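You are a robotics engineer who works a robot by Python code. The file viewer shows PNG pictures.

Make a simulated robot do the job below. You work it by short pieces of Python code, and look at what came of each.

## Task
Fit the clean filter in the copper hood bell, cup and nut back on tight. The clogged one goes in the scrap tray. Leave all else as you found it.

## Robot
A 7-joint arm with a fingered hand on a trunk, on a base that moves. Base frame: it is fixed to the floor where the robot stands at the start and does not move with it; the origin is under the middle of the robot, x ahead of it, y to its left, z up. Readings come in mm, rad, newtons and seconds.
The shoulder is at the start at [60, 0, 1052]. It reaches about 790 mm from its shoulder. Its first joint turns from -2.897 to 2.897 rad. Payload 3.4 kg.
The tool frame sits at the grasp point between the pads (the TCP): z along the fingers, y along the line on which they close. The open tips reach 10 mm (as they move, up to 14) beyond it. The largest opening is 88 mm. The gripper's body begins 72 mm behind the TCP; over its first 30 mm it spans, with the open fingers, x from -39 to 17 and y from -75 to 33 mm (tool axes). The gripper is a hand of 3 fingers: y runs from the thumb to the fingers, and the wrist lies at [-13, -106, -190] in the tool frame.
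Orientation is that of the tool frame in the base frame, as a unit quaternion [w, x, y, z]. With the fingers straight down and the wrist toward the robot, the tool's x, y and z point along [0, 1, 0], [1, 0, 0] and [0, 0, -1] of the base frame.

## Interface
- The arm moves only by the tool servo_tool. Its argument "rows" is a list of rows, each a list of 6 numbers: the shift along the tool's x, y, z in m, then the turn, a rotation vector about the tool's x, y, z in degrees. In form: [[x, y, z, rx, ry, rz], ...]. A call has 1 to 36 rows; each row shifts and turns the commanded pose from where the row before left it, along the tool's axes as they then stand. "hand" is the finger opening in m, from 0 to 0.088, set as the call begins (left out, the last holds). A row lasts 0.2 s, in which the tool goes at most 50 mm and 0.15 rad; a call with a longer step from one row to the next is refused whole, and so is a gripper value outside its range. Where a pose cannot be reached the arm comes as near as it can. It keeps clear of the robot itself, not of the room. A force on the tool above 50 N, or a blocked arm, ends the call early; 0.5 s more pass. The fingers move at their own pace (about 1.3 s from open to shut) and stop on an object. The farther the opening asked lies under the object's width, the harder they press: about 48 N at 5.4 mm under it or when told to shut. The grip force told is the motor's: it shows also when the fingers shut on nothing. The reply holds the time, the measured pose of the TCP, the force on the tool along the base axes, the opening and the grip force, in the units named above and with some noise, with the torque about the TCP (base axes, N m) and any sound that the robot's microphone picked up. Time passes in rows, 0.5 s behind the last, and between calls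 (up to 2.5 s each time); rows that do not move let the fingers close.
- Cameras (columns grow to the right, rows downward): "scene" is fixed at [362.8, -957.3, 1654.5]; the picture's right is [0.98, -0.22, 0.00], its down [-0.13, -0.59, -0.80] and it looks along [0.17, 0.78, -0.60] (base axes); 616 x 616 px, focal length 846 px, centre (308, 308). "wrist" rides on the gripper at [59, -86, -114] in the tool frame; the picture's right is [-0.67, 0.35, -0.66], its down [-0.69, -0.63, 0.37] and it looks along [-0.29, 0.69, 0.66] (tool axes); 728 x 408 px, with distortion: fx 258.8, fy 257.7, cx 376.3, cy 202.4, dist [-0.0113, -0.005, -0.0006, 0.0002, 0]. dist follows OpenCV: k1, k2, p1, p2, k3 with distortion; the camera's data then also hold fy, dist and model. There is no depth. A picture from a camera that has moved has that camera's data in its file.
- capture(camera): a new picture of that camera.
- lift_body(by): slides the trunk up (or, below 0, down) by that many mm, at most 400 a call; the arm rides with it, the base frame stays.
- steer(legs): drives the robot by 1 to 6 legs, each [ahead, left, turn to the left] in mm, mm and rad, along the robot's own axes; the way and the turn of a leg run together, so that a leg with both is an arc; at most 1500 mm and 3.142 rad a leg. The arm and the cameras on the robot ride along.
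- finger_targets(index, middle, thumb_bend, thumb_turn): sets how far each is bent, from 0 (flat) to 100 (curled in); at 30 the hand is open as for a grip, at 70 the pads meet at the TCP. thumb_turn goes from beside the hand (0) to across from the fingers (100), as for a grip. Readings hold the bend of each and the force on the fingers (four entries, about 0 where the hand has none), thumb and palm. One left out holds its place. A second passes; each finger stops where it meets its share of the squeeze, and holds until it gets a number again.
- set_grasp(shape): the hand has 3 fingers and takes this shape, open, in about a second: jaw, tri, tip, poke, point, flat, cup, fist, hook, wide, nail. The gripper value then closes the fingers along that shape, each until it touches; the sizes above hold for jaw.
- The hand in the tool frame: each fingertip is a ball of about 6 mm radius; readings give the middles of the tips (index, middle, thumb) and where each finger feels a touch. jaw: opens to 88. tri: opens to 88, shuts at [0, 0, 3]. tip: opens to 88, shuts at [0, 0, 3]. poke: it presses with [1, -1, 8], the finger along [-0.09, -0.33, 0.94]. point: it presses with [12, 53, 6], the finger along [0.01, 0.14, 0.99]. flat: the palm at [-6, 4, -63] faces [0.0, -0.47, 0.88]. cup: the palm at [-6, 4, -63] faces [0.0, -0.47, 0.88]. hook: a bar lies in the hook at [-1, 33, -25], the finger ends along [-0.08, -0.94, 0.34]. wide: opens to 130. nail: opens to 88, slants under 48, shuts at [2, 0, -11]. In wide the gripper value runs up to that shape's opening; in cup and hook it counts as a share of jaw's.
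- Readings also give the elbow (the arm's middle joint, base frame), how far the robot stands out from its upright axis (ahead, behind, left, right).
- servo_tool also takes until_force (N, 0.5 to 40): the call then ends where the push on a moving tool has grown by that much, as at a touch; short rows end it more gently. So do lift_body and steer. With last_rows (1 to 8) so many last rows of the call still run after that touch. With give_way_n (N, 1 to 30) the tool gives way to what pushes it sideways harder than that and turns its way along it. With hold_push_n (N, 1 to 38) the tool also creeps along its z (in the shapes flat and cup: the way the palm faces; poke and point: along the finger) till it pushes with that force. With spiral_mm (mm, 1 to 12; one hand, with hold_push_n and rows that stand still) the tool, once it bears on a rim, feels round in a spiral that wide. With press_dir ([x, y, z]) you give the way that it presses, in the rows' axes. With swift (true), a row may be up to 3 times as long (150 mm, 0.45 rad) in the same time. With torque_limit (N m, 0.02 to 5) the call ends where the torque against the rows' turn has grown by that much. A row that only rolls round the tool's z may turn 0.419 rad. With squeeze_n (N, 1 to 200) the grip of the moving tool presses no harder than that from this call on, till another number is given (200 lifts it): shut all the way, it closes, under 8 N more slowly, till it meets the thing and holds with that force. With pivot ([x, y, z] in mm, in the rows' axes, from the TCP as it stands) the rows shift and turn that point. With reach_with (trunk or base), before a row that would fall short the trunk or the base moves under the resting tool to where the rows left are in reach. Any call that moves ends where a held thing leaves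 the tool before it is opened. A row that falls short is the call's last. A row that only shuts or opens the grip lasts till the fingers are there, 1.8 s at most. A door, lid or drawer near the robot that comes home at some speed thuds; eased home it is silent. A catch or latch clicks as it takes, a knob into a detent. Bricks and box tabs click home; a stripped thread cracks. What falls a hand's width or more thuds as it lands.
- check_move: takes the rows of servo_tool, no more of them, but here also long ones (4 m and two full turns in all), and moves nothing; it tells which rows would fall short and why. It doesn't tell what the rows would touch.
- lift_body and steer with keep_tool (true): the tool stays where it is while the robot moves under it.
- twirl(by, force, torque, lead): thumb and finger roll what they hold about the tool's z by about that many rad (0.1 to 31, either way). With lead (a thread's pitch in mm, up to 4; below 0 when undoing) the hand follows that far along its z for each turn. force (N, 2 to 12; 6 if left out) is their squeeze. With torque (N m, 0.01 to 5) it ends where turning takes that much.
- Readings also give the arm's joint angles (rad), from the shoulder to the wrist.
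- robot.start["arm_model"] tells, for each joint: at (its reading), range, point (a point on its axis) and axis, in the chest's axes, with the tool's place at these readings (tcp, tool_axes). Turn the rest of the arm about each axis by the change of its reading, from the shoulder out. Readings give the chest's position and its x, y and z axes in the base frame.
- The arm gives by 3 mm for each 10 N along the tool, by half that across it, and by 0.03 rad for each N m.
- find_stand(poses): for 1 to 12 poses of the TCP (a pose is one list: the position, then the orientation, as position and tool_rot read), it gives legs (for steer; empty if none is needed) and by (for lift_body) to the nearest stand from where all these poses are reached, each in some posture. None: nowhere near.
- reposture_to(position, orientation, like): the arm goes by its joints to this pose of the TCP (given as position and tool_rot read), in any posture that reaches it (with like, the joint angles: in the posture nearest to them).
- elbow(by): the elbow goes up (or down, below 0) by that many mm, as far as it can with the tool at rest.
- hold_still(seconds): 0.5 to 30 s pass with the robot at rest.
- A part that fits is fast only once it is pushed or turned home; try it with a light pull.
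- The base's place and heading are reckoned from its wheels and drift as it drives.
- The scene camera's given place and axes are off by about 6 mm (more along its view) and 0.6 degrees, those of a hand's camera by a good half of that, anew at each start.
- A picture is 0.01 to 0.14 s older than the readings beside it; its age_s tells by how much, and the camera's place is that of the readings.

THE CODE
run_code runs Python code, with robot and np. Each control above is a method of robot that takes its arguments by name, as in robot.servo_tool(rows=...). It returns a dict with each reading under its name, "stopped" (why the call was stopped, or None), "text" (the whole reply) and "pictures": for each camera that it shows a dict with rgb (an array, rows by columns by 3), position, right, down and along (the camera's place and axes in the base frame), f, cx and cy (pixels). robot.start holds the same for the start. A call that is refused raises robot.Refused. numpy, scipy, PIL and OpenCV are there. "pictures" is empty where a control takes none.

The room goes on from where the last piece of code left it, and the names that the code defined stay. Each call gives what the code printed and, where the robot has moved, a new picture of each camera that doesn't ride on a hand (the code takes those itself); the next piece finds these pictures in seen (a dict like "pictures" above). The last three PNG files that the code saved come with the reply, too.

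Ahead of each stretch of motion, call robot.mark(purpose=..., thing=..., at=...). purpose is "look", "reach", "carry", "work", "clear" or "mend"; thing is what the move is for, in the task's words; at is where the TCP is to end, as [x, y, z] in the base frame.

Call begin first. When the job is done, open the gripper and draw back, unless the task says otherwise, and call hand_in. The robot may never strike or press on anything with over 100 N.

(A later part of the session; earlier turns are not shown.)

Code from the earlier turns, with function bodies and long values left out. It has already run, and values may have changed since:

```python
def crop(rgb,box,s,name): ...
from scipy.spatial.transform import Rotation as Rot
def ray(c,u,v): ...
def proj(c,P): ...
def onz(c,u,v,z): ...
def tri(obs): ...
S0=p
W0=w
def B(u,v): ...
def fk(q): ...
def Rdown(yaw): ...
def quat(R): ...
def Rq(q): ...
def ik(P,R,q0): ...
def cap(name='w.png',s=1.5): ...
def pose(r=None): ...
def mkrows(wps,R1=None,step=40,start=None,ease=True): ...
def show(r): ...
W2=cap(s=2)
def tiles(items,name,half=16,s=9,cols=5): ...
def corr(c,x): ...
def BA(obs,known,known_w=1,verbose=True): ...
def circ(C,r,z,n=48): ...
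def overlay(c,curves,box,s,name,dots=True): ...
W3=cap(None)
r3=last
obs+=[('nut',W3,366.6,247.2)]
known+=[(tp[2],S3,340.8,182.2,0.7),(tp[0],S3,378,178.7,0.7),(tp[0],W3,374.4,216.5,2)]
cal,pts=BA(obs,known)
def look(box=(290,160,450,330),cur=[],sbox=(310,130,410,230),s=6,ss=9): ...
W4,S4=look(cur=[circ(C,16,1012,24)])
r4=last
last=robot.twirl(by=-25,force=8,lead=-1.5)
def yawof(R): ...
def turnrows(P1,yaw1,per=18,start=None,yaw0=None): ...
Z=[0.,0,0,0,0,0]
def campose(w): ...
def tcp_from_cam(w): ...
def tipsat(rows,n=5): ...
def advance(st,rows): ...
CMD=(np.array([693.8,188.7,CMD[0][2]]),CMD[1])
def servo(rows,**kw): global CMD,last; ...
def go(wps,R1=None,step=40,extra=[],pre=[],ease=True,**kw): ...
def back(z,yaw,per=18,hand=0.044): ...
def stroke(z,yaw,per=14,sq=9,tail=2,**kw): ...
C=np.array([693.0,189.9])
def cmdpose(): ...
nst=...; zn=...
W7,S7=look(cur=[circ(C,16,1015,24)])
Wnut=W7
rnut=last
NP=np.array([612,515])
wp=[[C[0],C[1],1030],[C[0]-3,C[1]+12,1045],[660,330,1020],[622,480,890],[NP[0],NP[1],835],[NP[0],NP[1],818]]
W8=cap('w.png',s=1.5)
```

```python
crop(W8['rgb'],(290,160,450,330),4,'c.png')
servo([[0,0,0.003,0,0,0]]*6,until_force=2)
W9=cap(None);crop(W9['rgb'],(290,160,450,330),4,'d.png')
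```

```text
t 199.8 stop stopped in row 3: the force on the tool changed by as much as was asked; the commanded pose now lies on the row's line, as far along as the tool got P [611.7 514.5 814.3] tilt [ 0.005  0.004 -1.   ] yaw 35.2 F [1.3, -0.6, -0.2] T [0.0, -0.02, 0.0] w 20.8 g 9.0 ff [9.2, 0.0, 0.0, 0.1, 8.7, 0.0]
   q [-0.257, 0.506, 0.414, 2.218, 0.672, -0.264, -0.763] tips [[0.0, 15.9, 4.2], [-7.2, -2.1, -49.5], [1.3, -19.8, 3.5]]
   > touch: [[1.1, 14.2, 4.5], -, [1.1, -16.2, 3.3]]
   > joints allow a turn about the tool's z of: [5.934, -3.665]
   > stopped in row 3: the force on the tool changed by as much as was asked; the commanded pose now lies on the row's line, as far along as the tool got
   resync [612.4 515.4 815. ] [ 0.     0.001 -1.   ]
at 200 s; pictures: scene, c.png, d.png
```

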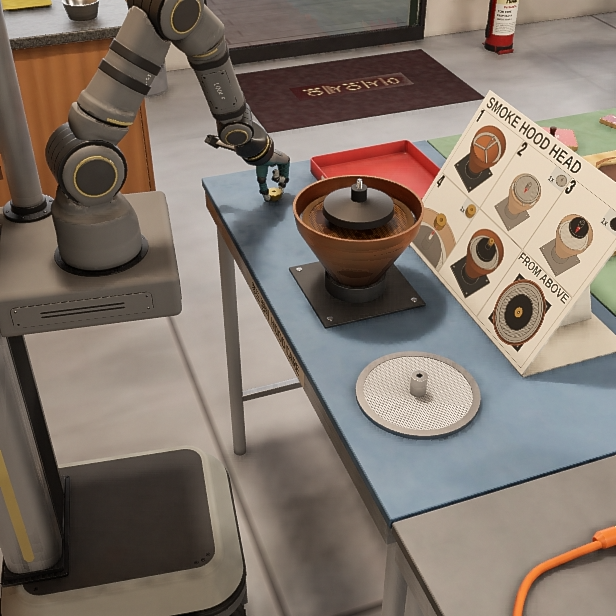

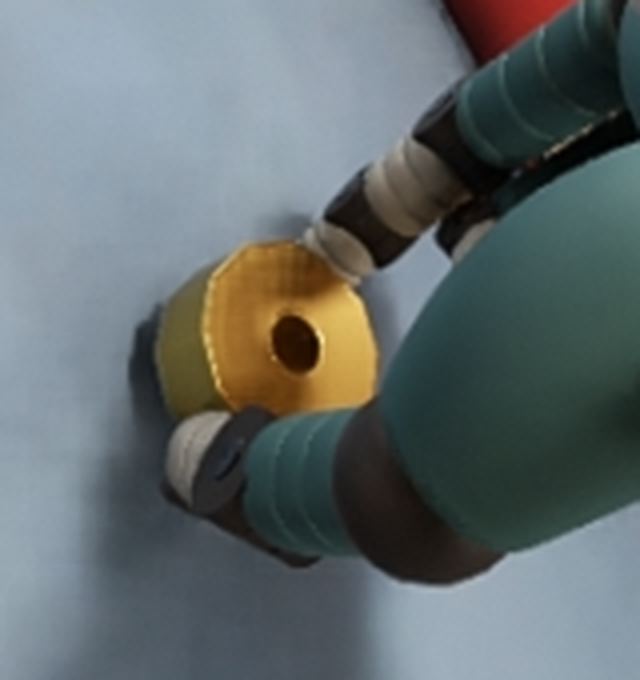

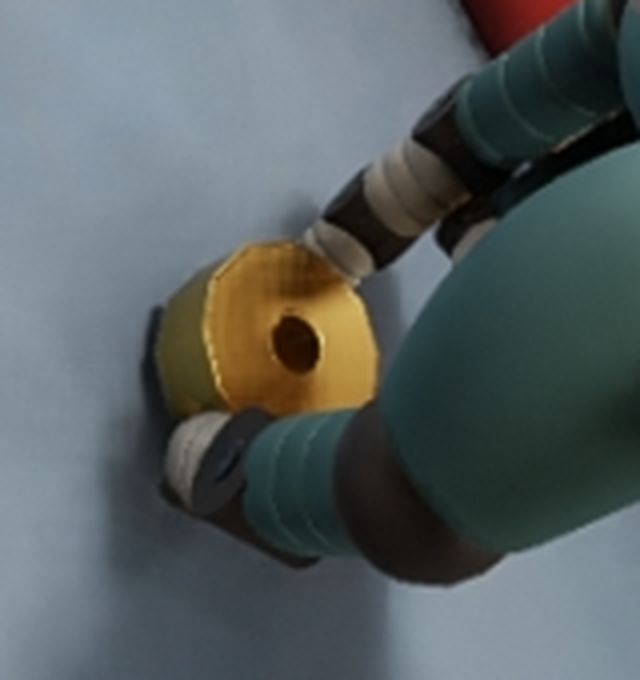

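```python
servo([[0,0,0.002,0,0,0]]*6,until_force=3.5)
W9=cap(None);crop(W9['rgb'],(290,160,450,330),4,'d.png')
```

```text
t 200.9 stop stopped in row 3: the force on the tool changed by as much as was asked; the commanded pose now lies on the row's line, as far along as the tool got P [612.4 516.  814. ] tilt [ 0.005  0.004 -1.   ] yaw 35.2 F [0.3, 0.9, -0.3] T [0.0, -0.02, -0.03] w 20.8 g 8.6 ff [8.9, 0.0, 0.1, 0.0, 9.0, 0.0]
   q [-0.258, 0.508, 0.412, 2.215, 0.67, -0.26, -0.763] tips [[0.0, 15.9, 4.2], [-7.2, -2.1, -49.5], [1.3, -19.8, 3.5]]
   > touch: [[0.9, 14.0, 3.9], -, [1.1, -16.0, 3.2]]
   > joints allow a turn about the tool's z of: [5.934, -3.665]
   > stopped in row 3: the force on the tool changed by as much as was asked; the commanded pose now lies on the row's line, as far along as the tool got
   resync [612.4 515.4 814.6] [ 0.     0.001 -1.   ]
at 201 s; pictures: scene, d.png
```

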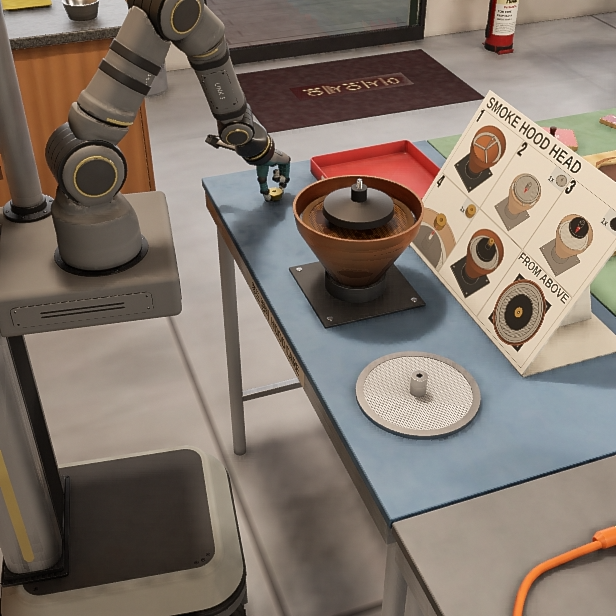

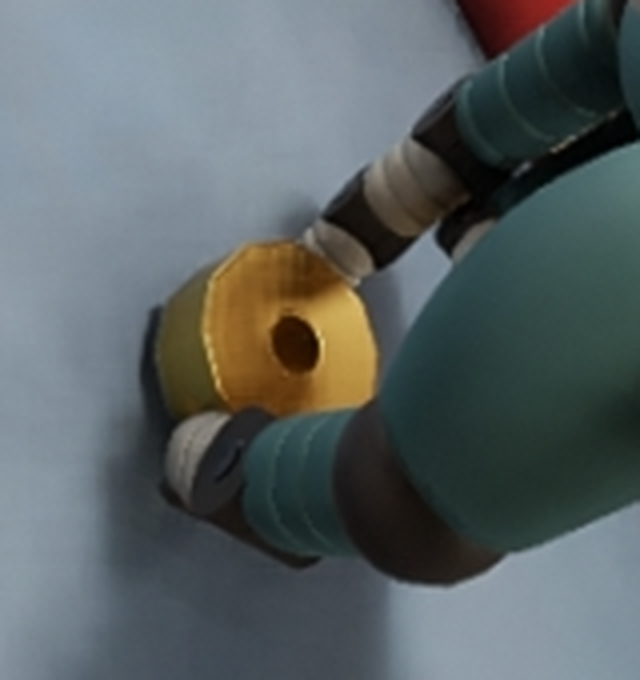

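```python
robot.mark(purpose='clear',thing='nut',at=[612,515,850])
Sa=robot.capture(camera='scene')['pictures']['scene']
go([[612.4,515.4,850]],pre=[Z],step=20,hand=0.046)
W10=cap(None);S10=robot.capture(camera='scene')['pictures']['scene']
crop(W10['rgb'],(250,160,450,330),5,'d.png')
tiles([('held',Sa,274,192),('free',S10,274,192)],'c.png',half=20,s=12,cols=2)
```

```text
t 203.2 stop None P [611.4 515.7 848.7] tilt [ 0.005  0.004 -1.   ] yaw 35.2 F [0.6, -1.2, 0.1] T [0.02, -0.01, -0.03] w 46.2 g 0.1 ff [0.0, 0.0, 0.1, 0.1, 0.1, 0.1]
   q [-0.375, 0.368, 0.29, 2.231, 0.813, -0.141, -0.84] tips [[0.1, 28.9, 3.3], [-6.1, -2.7, -39.9], [0.8, -30.0, 2.0]]
   > joints allow a turn about the tool's z of: [5.934, -3.665]
   meas-cmd [-1.   0.3 -1.3]
at 203 s; pictures: scene, d.png, c.png
```

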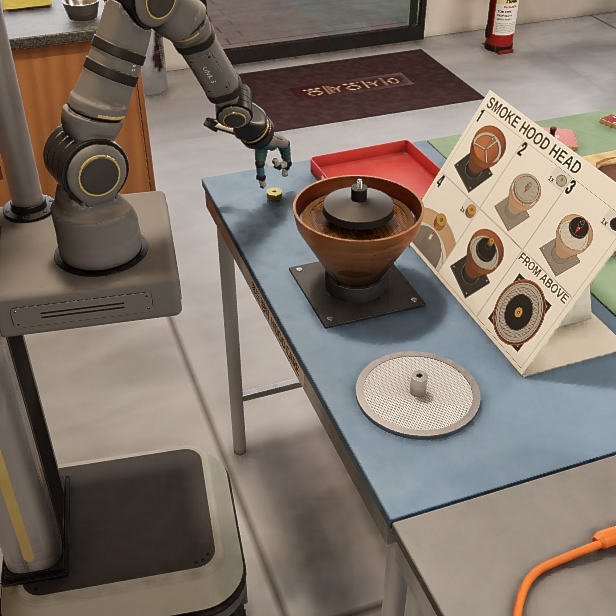

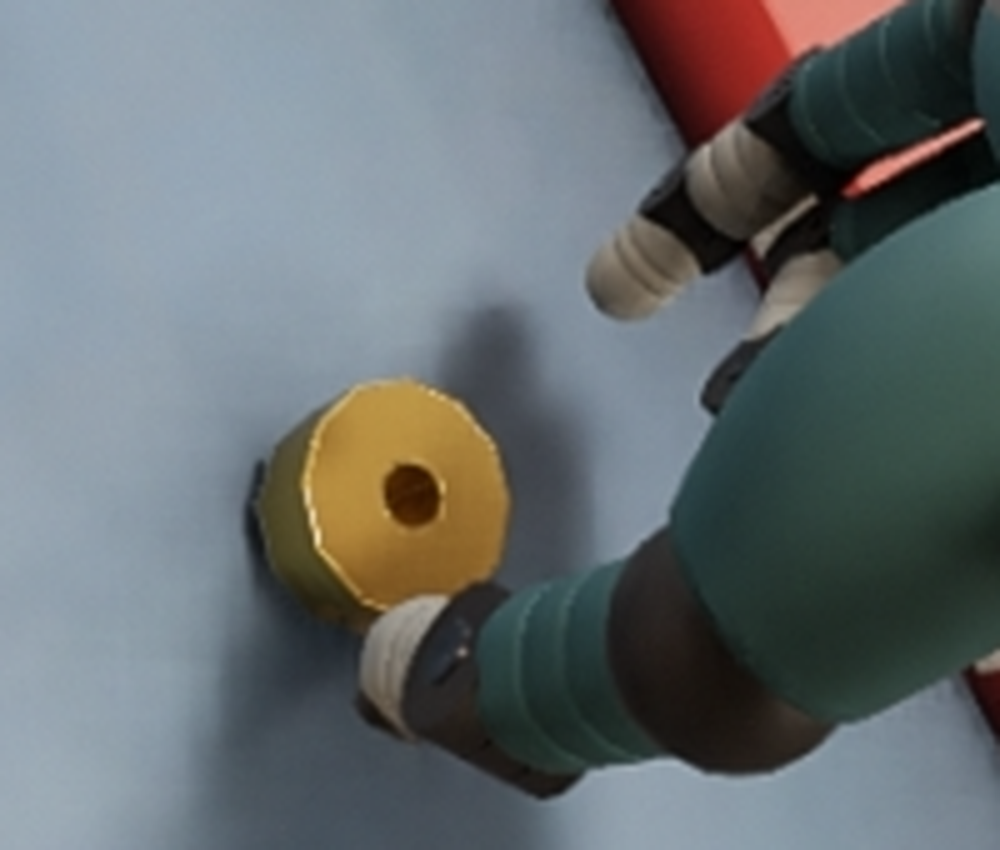

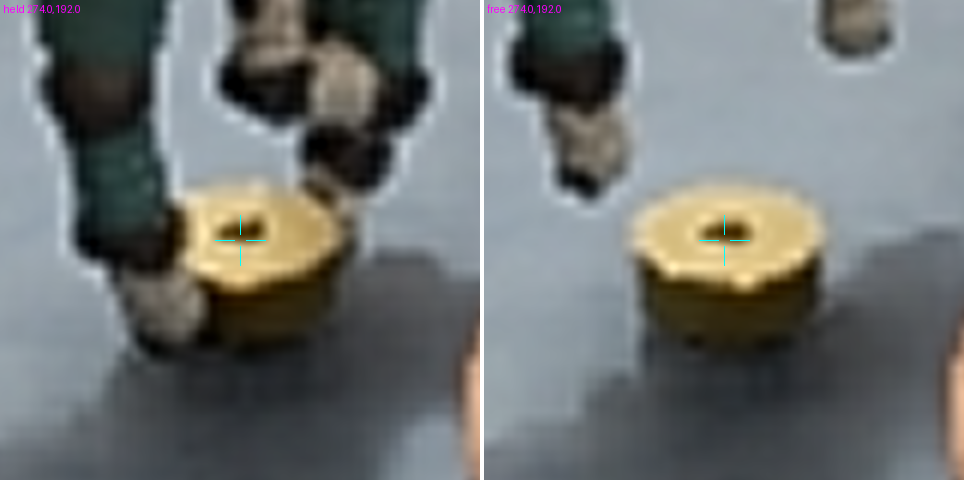

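```python
obs+=[('nut2',W9,364,246),('nut2',W10,332.6,258.8),('nut2',S10,274.1,191.2)]
cal,pts=BA(obs,known)
robot.mark(purpose='reach',thing='cup',at=[C[0],C[1],989])
last=robot.set_grasp(shape='tri');show(last)
CMD=cmdpose();print(CMD[0])
wp=[[630,440,950],[670,290,1040],[C[0]-1,C[1]+8,1045],[C[0],C[1],1025]]
print(robot.check_move(rows=mkrows(wp,Rdown(0),40,start=CMD))['text'])
go(wp,Rdown(0),step=40,hand=0.048)
W11,S11=look(cur=[circ(C,12.5,999,24),circ(C,4,1007,12)])
```

```text
cal [ 0.61 -0.79  7.3  -0.24 -0.19 -0.43  2.53  0.16  1.75 -0.23  0.32  0.16]
res [-0.2 -0.6  0.9  1.   0.4 -0.2 -0.2 -0.  -0.1  0.4 -0.3  0.   0.1 -0.1
  0.  -0.  -0.   0.   0.  -0.  -0.   0.  -0.   0.   0.  -0.  -0.   0.1
  0.  -0.1 -0.   0.1  0.  -0.1 -0.1  0.1  0.1 -0.1 -0.6 -0.6  1.   0.8
 -1.2 -1.   0.3  0.2  0.9  0.5 -0.3  0.6  0.5  0.7  0.1  1.   0.7 -0.4
  0.8 -0.2 -1.4 -0.2  0.  -1.1]
card [884.5 -86.  799.4] [2.1 1.7 2. ]
cn [901.8  -5.4 858.3] [1.9 1.8 1.8]
f1x [ 985.1   90.4 1026.6] [1.4 1.6 1.6]
hub [716.7 -89.7 835.3] [1.5 1.3 1.3]
n1x [900.5 214.7 911.1] [1.4 1.5 1.6]
nut [ 693.3  190.7 1012. ] [0.8 0.8 0.9]
nut2 [612.3 517.  816.2] [1.3 0.8 1.6]
sc1 [609.2 255.6 804.3] [1.2 1.2 1.6]
sc2 [630.  105.4 804.6] [1.6 1.7 2. ]
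sc3 [780.1 127.3 804.6] [1.9 2.  1.9]
t 204.1 stop None P [611.4 515.8 848.5] tilt [ 0.005  0.004 -1.   ] yaw 35.2 F [-0.8, -0.3, -0.6] T [0.0, -0.02, 0.05] w 79.0 g 0.0 ff [0.1, 0.1, 0.0, 0.0, 0.0, 0.0]
   q [-0.377, 0.368, 0.29, 2.231, 0.815, -0.141, -0.841] tips [[7.2, 49.3, 1.7], [-6.8, 46.5, 3.4], [-0.3, -49.1, 1.0]]
[612.28435986 515.20239567 849.47343385]
every row is in reach
fingertips at the last pose, as now bent (base frame): [[738.0, 196.0, 1024.0], [739.0, 181.0, 1023.0], [639.0, 190.0, 1025.0]]
t 207.7 stop None P [ 687.8  190.8 1025.8] tilt [ 0.003 -0.003 -1.   ] yaw -0.6 F [0.2, -0.1, 0.3] T [0.0, -0.02, -0.01] w 47.4 g 0.1 ff [0.0, 0.0, 0.0, 0.0, 0.1, 0.0]
   q [-1.887, 0.162, -2.187, 2.087, 0.538, 0.567, -0.623] tips [[7.1, 30.7, 3.4], [-8.3, 30.2, 2.5], [-0.6, -30.1, 2.1]]
   > joints allow a turn about the tool's z of: [2.618, -2.443]
   meas-cmd [-5.2  0.9  0.8]
at 208 s; pictures: scene, a.png, b.png
```

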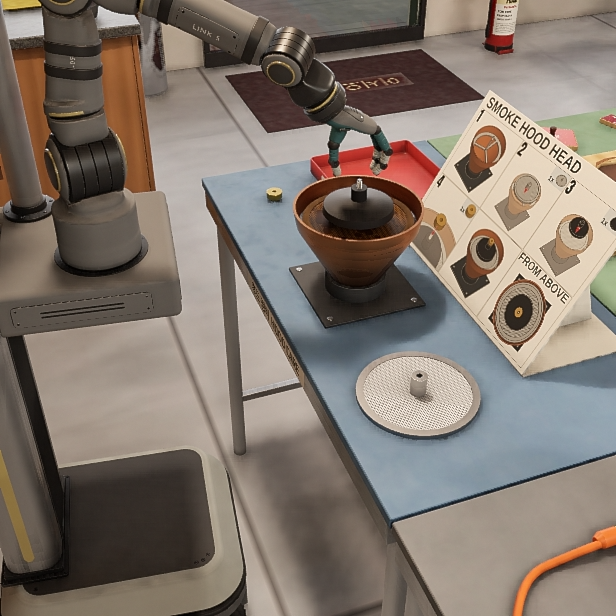

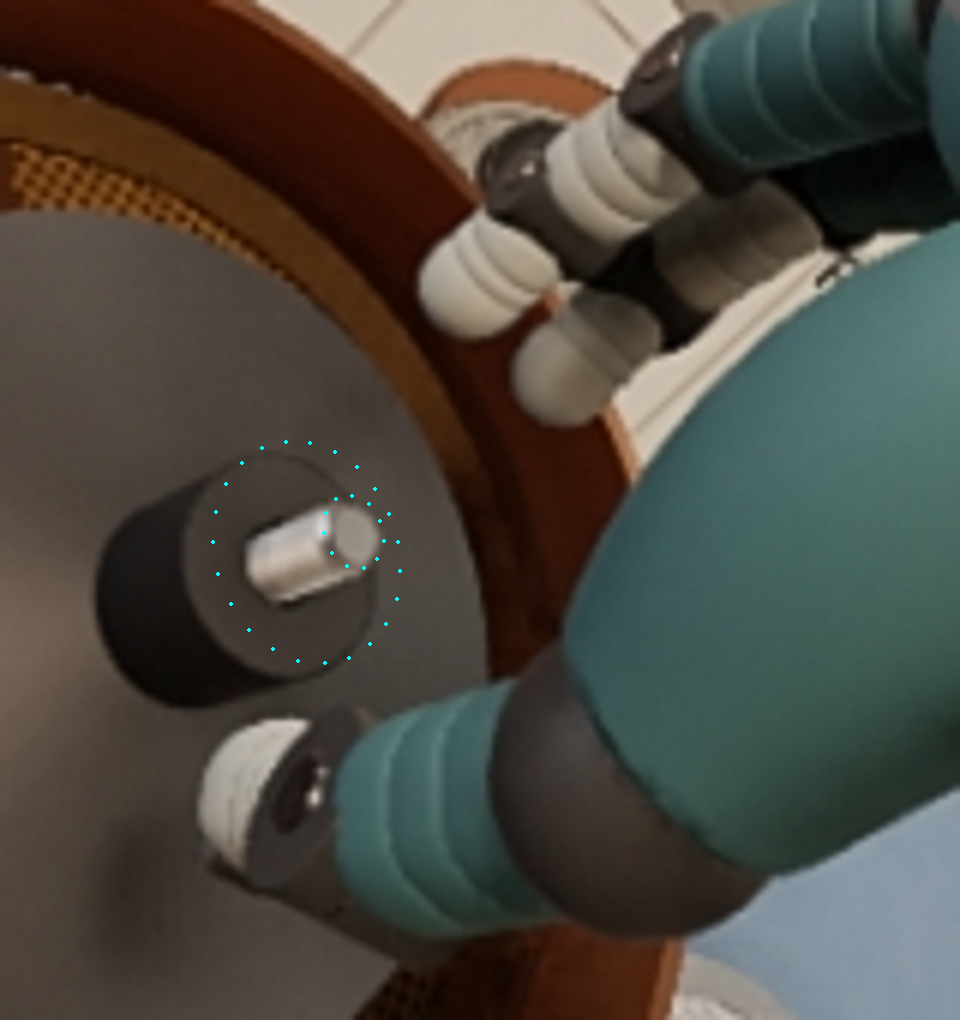

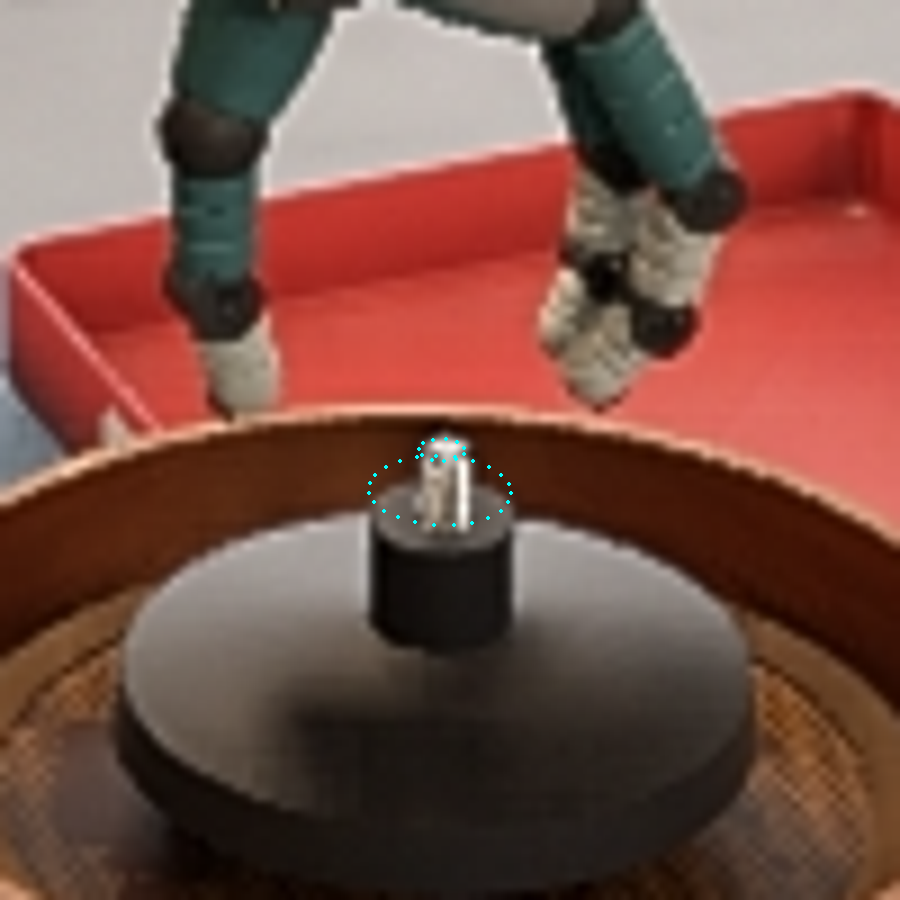

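```python
print(tcp_from_cam(W11)[0],CMD[0],cmdpose()[0])
print(last['text'])
obs+=[('stud',W11,290+353/6,160+535/6),('stud',S11,310+444/9,130+447/9)]
cal,pts=BA(obs,known,verbose=False);print(pts['stud'],pts['nut'])
```

```text
[ 686.46646661  190.65876695 1024.90419702] [ 693.   189.9 1025. ] [ 688.86005673  189.95769195 1026.15207873]
t: 207.7
position: [687.8, 190.8, 1025.8]
tool_rot: [0.002, 0.711, 0.704, 0.0]
wrist_force: [0.2, -0.1, 0.3]
wrist_torque: [0.0, -0.02, -0.01]
gripper_width: 47.4
grasp_force: 0.1
shape: tri
bend: [48.0, 48.0, 49.0, 100.0]
finger forces: [0.0, 0.0, 0.0, 0.0, 0.1, 0.0]
fingertips: [[7.1, 30.7, 3.4], [-8.3, 30.2, 2.5], [-0.6, -30.1, 2.1]]
joint angles: [-1.887, 0.162, -2.187, 2.087, 0.538, 0.567, -0.623]
elbow: [302.6, 281.4, 1309.8]
joints allow a turn about the tool's z of: [2.618, -2.443]
trunk travel left (down, up): [-524.0, 66.0]
robot x, y, heading: [220.8, 250.6, 0.001]
stands out: [522.0, 269.0, 272.0, 272.0]
chest position: [220.9, 250.0, 1050.3]
chest axes: [[1.0, 0.0042, 0.0005], [-0.0042, 1.0, -0.0005], [-0.0005, 0.0005, 1.0]]
[ 692.83040091  189.89531958 1007.20698218] [ 693.45462902  190.71974025 1012.12286606]
at 208 s; pictures: scene
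```

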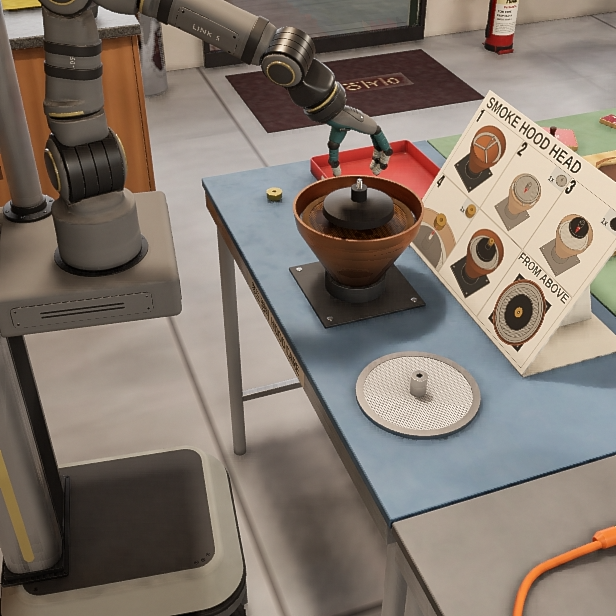

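```python
def cmdpose():
    P,R=pose()
    a,_=tipsat([],n=8)
    Rc=Rot.from_matrix([R,tcp_from_cam(cap(None))[1]]).mean().as_matrix()
    Pc=(a-np.array(last['fingertips'])@Rc.T).mean(0)
    return Pc,Rc
# mean camera mount over the readings so far
mR=Rot.from_matrix([pose(r_)[1].T@campose(w_)[1] for w_,r_ in [(W3,r3),(W4,r4),(Wnut,rnut),(W0,robot.start),(W11,last)]]).mean().as_matrix()
CMD=cmdpose();print(CMD)
C=np.array([693.0,190.1])
go([[C[0],C[1],1005],[C[0],C[1],987]],Rdown(0),step=16)
W12,S12=look(cur=[circ(C,12.5,994.5,24),circ(C,4,1007,12)])
```

```text
(array([ 688.85605863,  190.03950052, 1026.17334418]), array([[ 0.00950881,  0.99994971,  0.0031861 ],
       [ 0.99994959, -0.00949843, -0.00325506],
       [-0.00322464,  0.00321689, -0.99998963]]))
t 209.1 stop None P [692.9 191.5 986.7] tilt [ 0.003 -0.003 -1.   ] yaw 0.1 F [0.5, 0.2, 0.1] T [-0.03, 0.0, -0.01] w 47.4 g 0.0 ff [0.0, 0.0, 0.0, 0.0, 0.0, 0.0]
   q [-1.84, 0.024, -2.084, 2.14, 0.41, 0.407, -0.56] tips [[7.1, 30.7, 3.4], [-8.3, 30.2, 2.5], [-0.6, -30.1, 2.1]]
   > joints allow a turn about the tool's z of: [0.0, -2.793]
   meas-cmd [-0.1  1.4 -0.3]
at 209 s; pictures: scene, a.png, b.png
```

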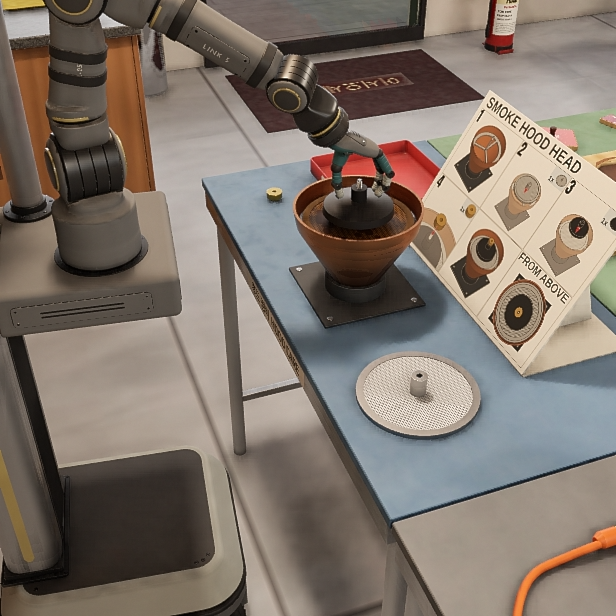

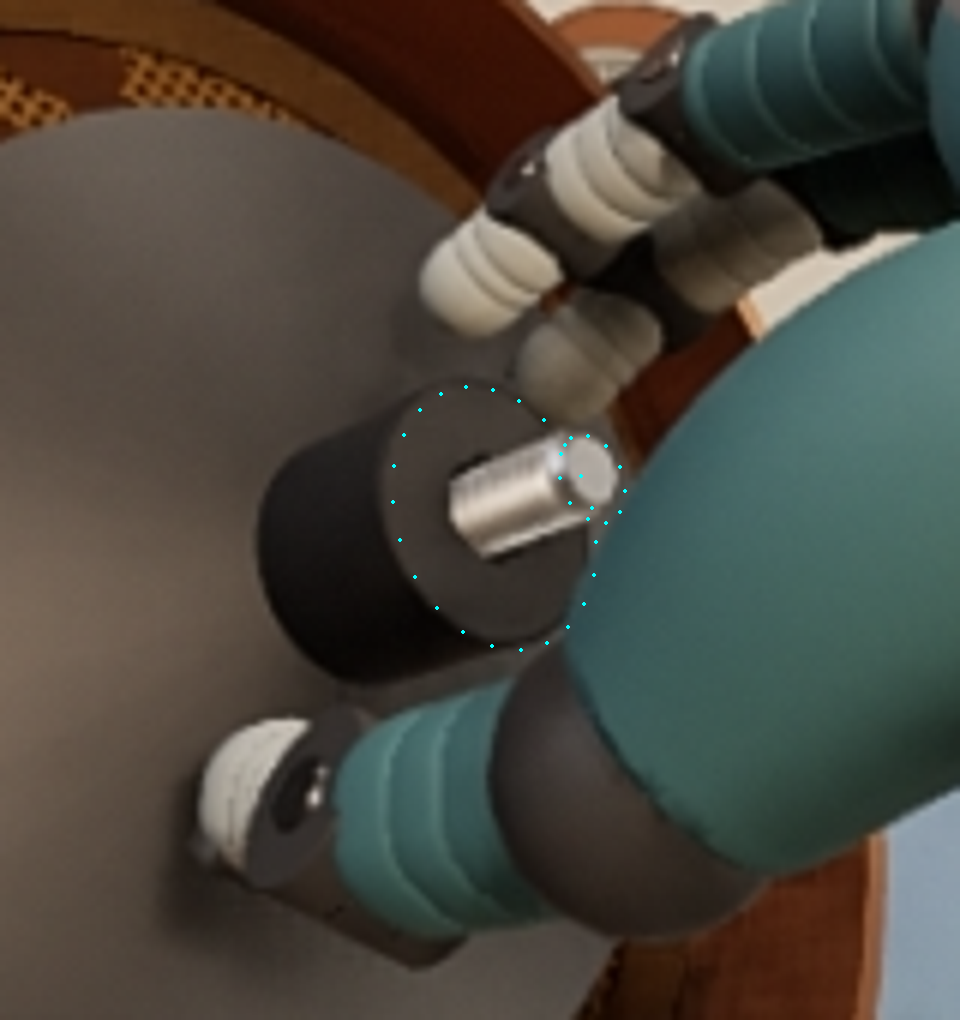

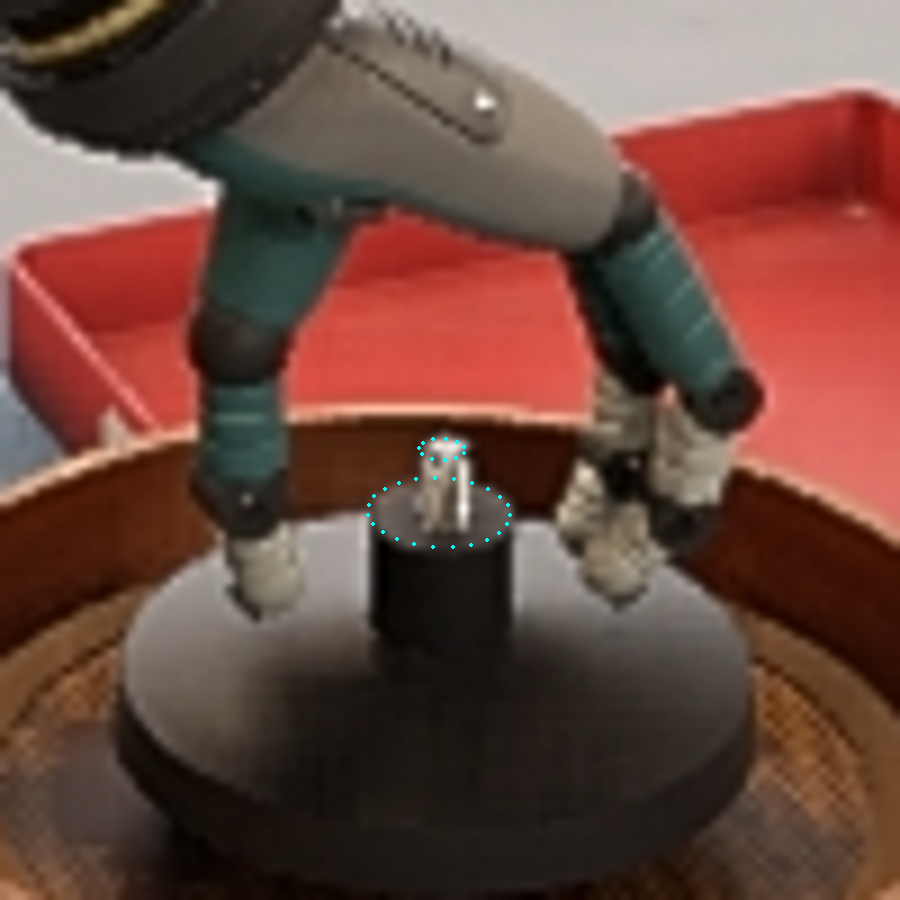

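```python
servo([Z,Z,Z],hand=0.0,squeeze_n=14)
W13,S13=look(cur=[circ(C,12.5,994.5,24),circ(C,4,1007,12)]);r13=last
```

```text
t 211.2 stop None P [693.  191.7 986.4] tilt [ 0.003 -0.003 -1.   ] yaw 0.1 F [2.2, 0.1, -0.2] T [0.01, -0.01, 0.03] w 16.1 g 13.9 ff [7.6, 8.1, 0.0, 0.0, 13.0, 0.0]
   q [-1.84, 0.024, -2.084, 2.142, 0.412, 0.405, -0.562] tips [[7.0, 11.4, 2.4], [-6.8, 13.9, 3.0], [-0.3, -16.5, 2.1]]
   > mean force: [0.68, 0.03, 0.24]
   > touch: [[4.6, 10.3, 2.8], [-6.1, 11.5, 3.0], [-0.4, -12.3, 1.1]]
   > joints allow a turn about the tool's z of: [0.0, -2.793]
   meas-cmd [ 0.   1.6 -0.6]
at 211 s; pictures: scene, a.png, b.png
```

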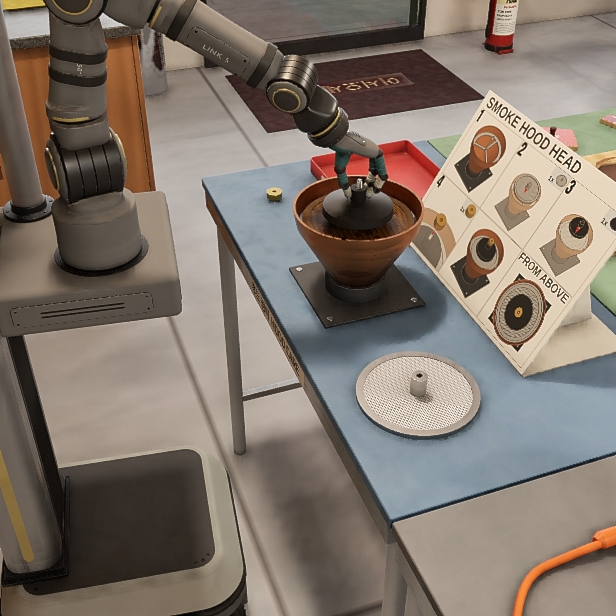

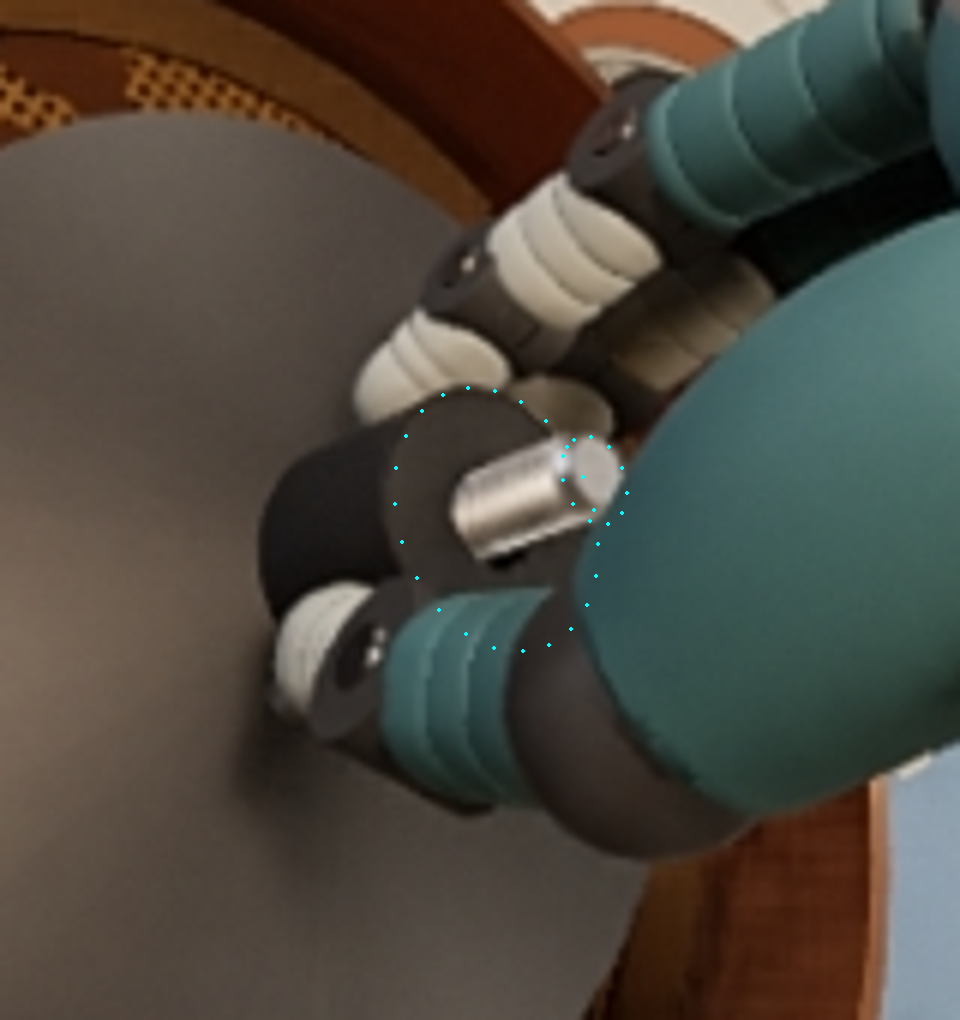

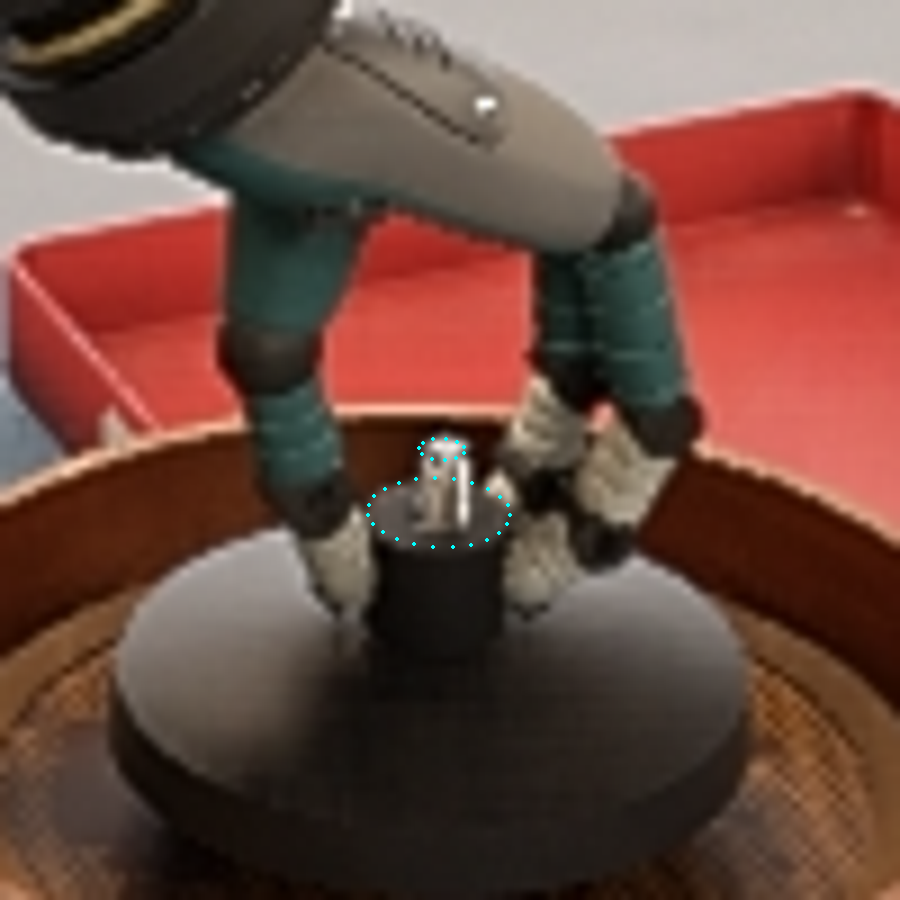

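```python
CP=np.array([630,398])
robot.mark(purpose='carry',thing='cup',at=[CP[0],CP[1],838])
go([[C[0],C[1],1068]],Rdown(0),step=14)
W14,S14=look(box=(200,100,450,350),s=4,sbox=(300,100,420,240),ss=7,cur=[circ(C,4,1007,12)])
```

```text
t 213.1 stop None P [ 694.   188.5 1068.9] tilt [ 0.003 -0.003 -1.   ] yaw 0.1 F [-0.2, -0.7, 0.2] T [0.02, -0.01, 0.02] w 15.8 g 14.1 ff [6.7, 7.9, 0.0, 0.0, 13.3, 0.0]
   q [-1.857, 0.195, -2.194, 1.965, 0.515, 0.712, -0.585] tips [[7.0, 11.4, 2.4], [-6.8, 13.9, 3.0], [-0.3, -16.5, 2.1]]
   > touch: [[5.7, 8.7, 3.5], [-6.1, 10.8, 3.2], [-1.2, -12.0, 1.9]]
   > joints allow a turn about the tool's z of: [2.443, -2.094]
   meas-cmd [ 1.  -1.6  0.9]
at 213 s; pictures: scene, a.png, b.png
```

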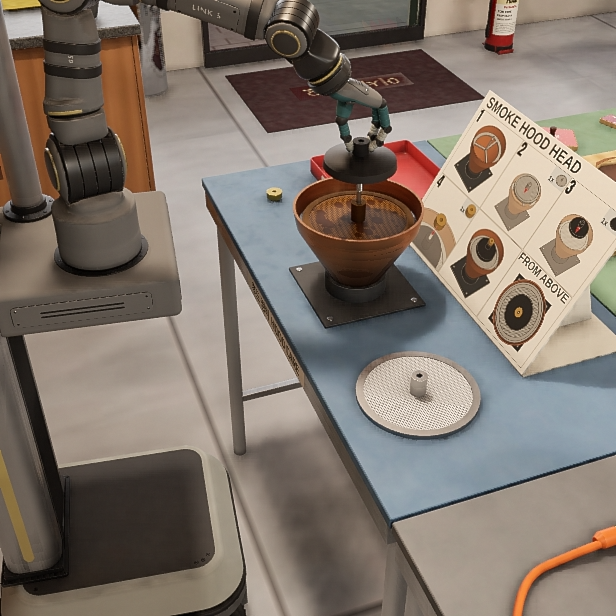

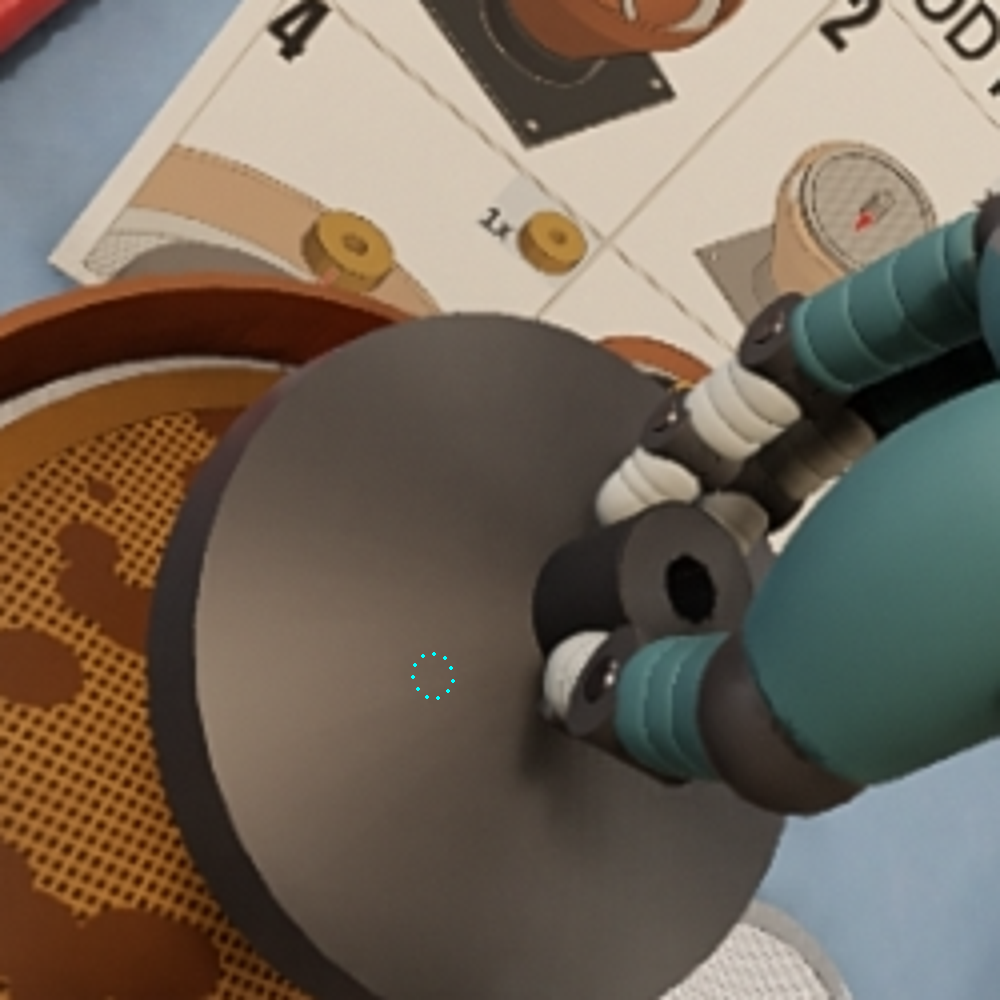

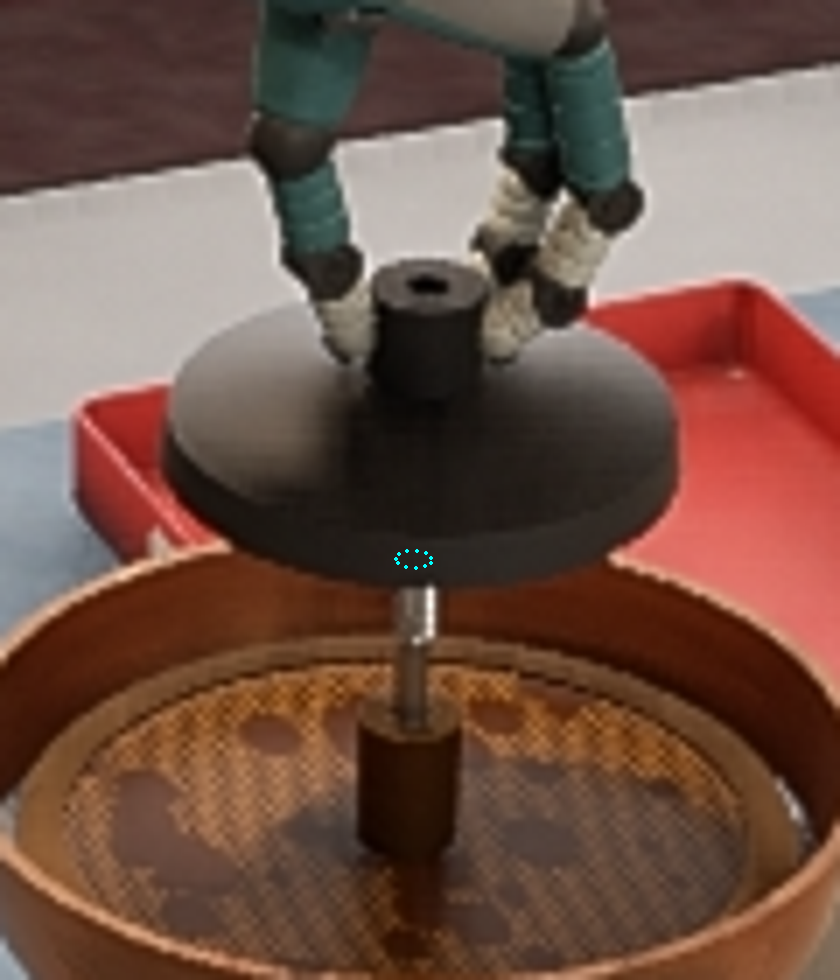

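```python
wp=[[680,250,1066],[640,375,1010],[CP[0],CP[1],930],[CP[0],CP[1],848]]
print(robot.check_move(rows=mkrows(wp,Rdown(15),36,start=CMD))['text'])
go(wp,Rdown(15),step=36)
servo([[0,0,0.003,0,0,0]]*8,until_force=3)
W15=cap('w.png',s=1.5)
```

```text
every row is in reach
fingertips at the last pose, as now bent (base frame): [[640.0, 408.0, 845.0], [645.0, 395.0, 845.0], [615.0, 394.0, 846.0]]
t 216.4 stop None P [630.6 398.6 848.2] tilt [ 0.001  0.002 -1.   ] yaw 15.0 F [-0.6, -0.5, -1.5] T [0.01, -0.03, -0.02] w 15.5 g 14.0 ff [5.2, 7.7, 0.1, 0.0, 13.0, 0.0]
   q [-0.489, 0.239, -0.086, 2.41, 0.463, -0.166, -0.326] tips [[8.2, 12.5, 2.8], [-6.8, 13.9, 3.0], [1.6, -16.8, 2.1]]
   > touch: [[6.0, 9.3, 2.9], [-5.8, 10.7, 2.5], [0.1, -11.6, 3.6]]
   > joints allow a turn about the tool's z of: [0.0, 0.0]
   meas-cmd [0.6 0.6 0.2]
t 218.2 stop stopped in row 7: the force on the tool changed by as much as was asked; the commanded pose now lies on the row's line, as far along as the tool got P [630.2 398.  834.8] tilt [ 0.001  0.002 -1.   ] yaw 15.0 F [-0.5, 1.3, 0.9] T [0.0, -0.02, 0.03] w 15.5 g 13.6 ff [4.9, 8.5, 0.0, 0.1, 12.8, 0.0]
   q [-0.431, 0.288, -0.026, 2.409, 0.4, -0.215, -0.267] tips [[8.2, 12.5, 2.8], [-6.8, 13.9, 3.0], [1.6, -16.8, 2.1]]
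   > touch: [[5.9, 9.2, 3.1], [-6.0, 11.0, 2.9], [-0.4, -12.5, 2.1]]
   > joints allow a turn about the tool's z of: [0.0, 0.0]
   > stopped in row 7: the force on the tool changed by as much as was asked; the commanded pose now lies on the row's line, as far along as the tool got
   resync [630.4 397.6 834.7] [ 0.001  0.001 -1.   ]
at 218 s; pictures: scene, w.png
```

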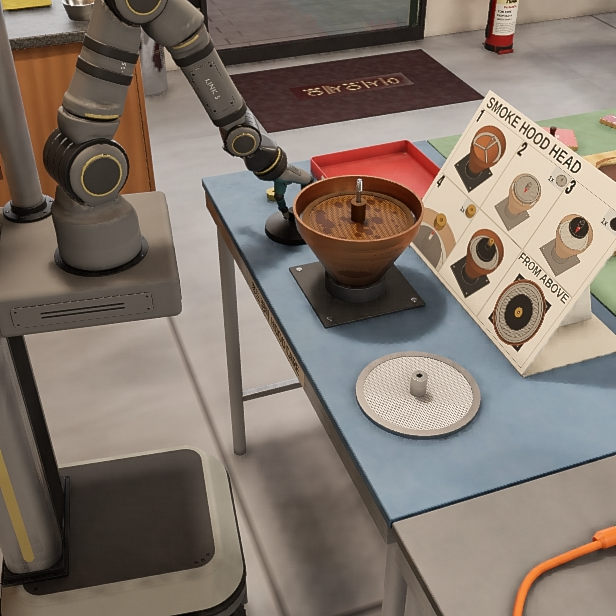

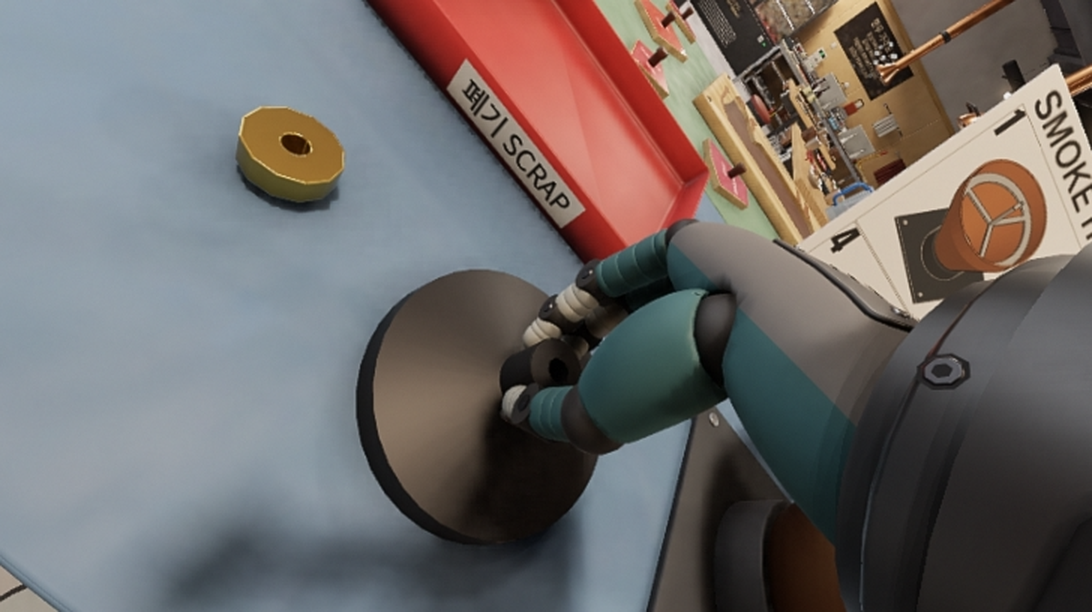

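```python
CUP=(CMD[0].copy(),CMD[1].copy());r15=last
sc=corr(S14,cal)
for z in (966,964,962,933,930): print(z,((proj(sc,[C[0],C[1],z])[0]-[300,100])*7).round())
print('tray',onz(corr(W2,cal),298/2,262/2,827),onz(corr(W2,cal),497/2,117/2,827),onz(sc,310.5,157.5,827),onz(sc,406,140,827))
print(tri([(sc,310.8,157.8),(corr(W8,cal),619/1.5,164/1.5)]),tri([(sc,406,140.3),(corr(W8,cal),726/1.5,163/1.5)]),tri([(corr(W2,cal),497/2,117/2),(corr(W15,cal),708/1.5,168/1.5)]))
robot.mark(purpose='clear',thing='cup',at=[630,398,880])
wp=[[CP[0],CP[1],880],[640,375,980],[675,270,1040],[C[0],C[1]+8,1040],[C[0],C[1],1015]]
rows=[Z]+mkrows(wp,Rdown(0),38,start=CMD)
print(robot.check_move(rows=rows)['text'])
robot.mark(purpose='reach',thing='clogged filter',at=[C[0],C[1],1015])
servo(rows,hand=0.048)
CMD=cmdpose();print(CMD[0])
W16,S16=look(box=(250,160,450,330),s=5,cur=[circ(C,12,964,24),circ(C,12,933,24),circ(C,4,1007,12)])
```

```text
966 [406. 718.]
964 [406. 726.]
962 [406. 734.]
933 [401. 842.]
930 [400. 853.]
tray [744.82241966 383.6379744  827.        ] [971.76345265 424.48254845 827.        ] [709.56552341 624.78886399 827.        ] [931.76107269 664.09931215 827.        ]
(array([707.93023299, 613.76097342, 833.09784412]), [np.float64(0.9988496185898804), np.float64(0.9988496185901036)]) (array([927.06703175, 650.76617853, 833.92345881]), [np.float64(0.7533967987344115), np.float64(0.7533967987343864)]) (array([964.66141816, 422.02514317, 834.45614321]), [np.float64(1.4880346144007845), np.float64(1.4880346144007517)])
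every row is in reach
fingertips at the last pose, as now bent (base frame): [[705.0, 199.0, 1012.0], [707.0, 184.0, 1012.0], [677.0, 192.0, 1013.0]]
t 223.6 stop None P [ 690.5  190.9 1015.4] tilt [-0.     0.003 -1.   ] yaw 0.5 F [-0.1, -0.5, 0.6] T [0.03, 0.03, -0.02] w 47.9 g 0.0 ff [0.0, 0.1, 0.1, 0.0, 0.0, 0.0]
   q [-1.585, 0.197, -1.913, 2.086, 0.675, 0.585, -0.747] tips [[7.3, 30.6, 2.9], [-7.2, 30.4, 4.3], [0.1, -30.6, 2.8]]
   > joints allow a turn about the tool's z of: [2.618, -2.443]
   meas-cmd [-2.5  0.8  0.4]
[ 692.45475187  190.46788875 1015.01138693]
at 224 s; pictures: scene, a.png, b.png
```

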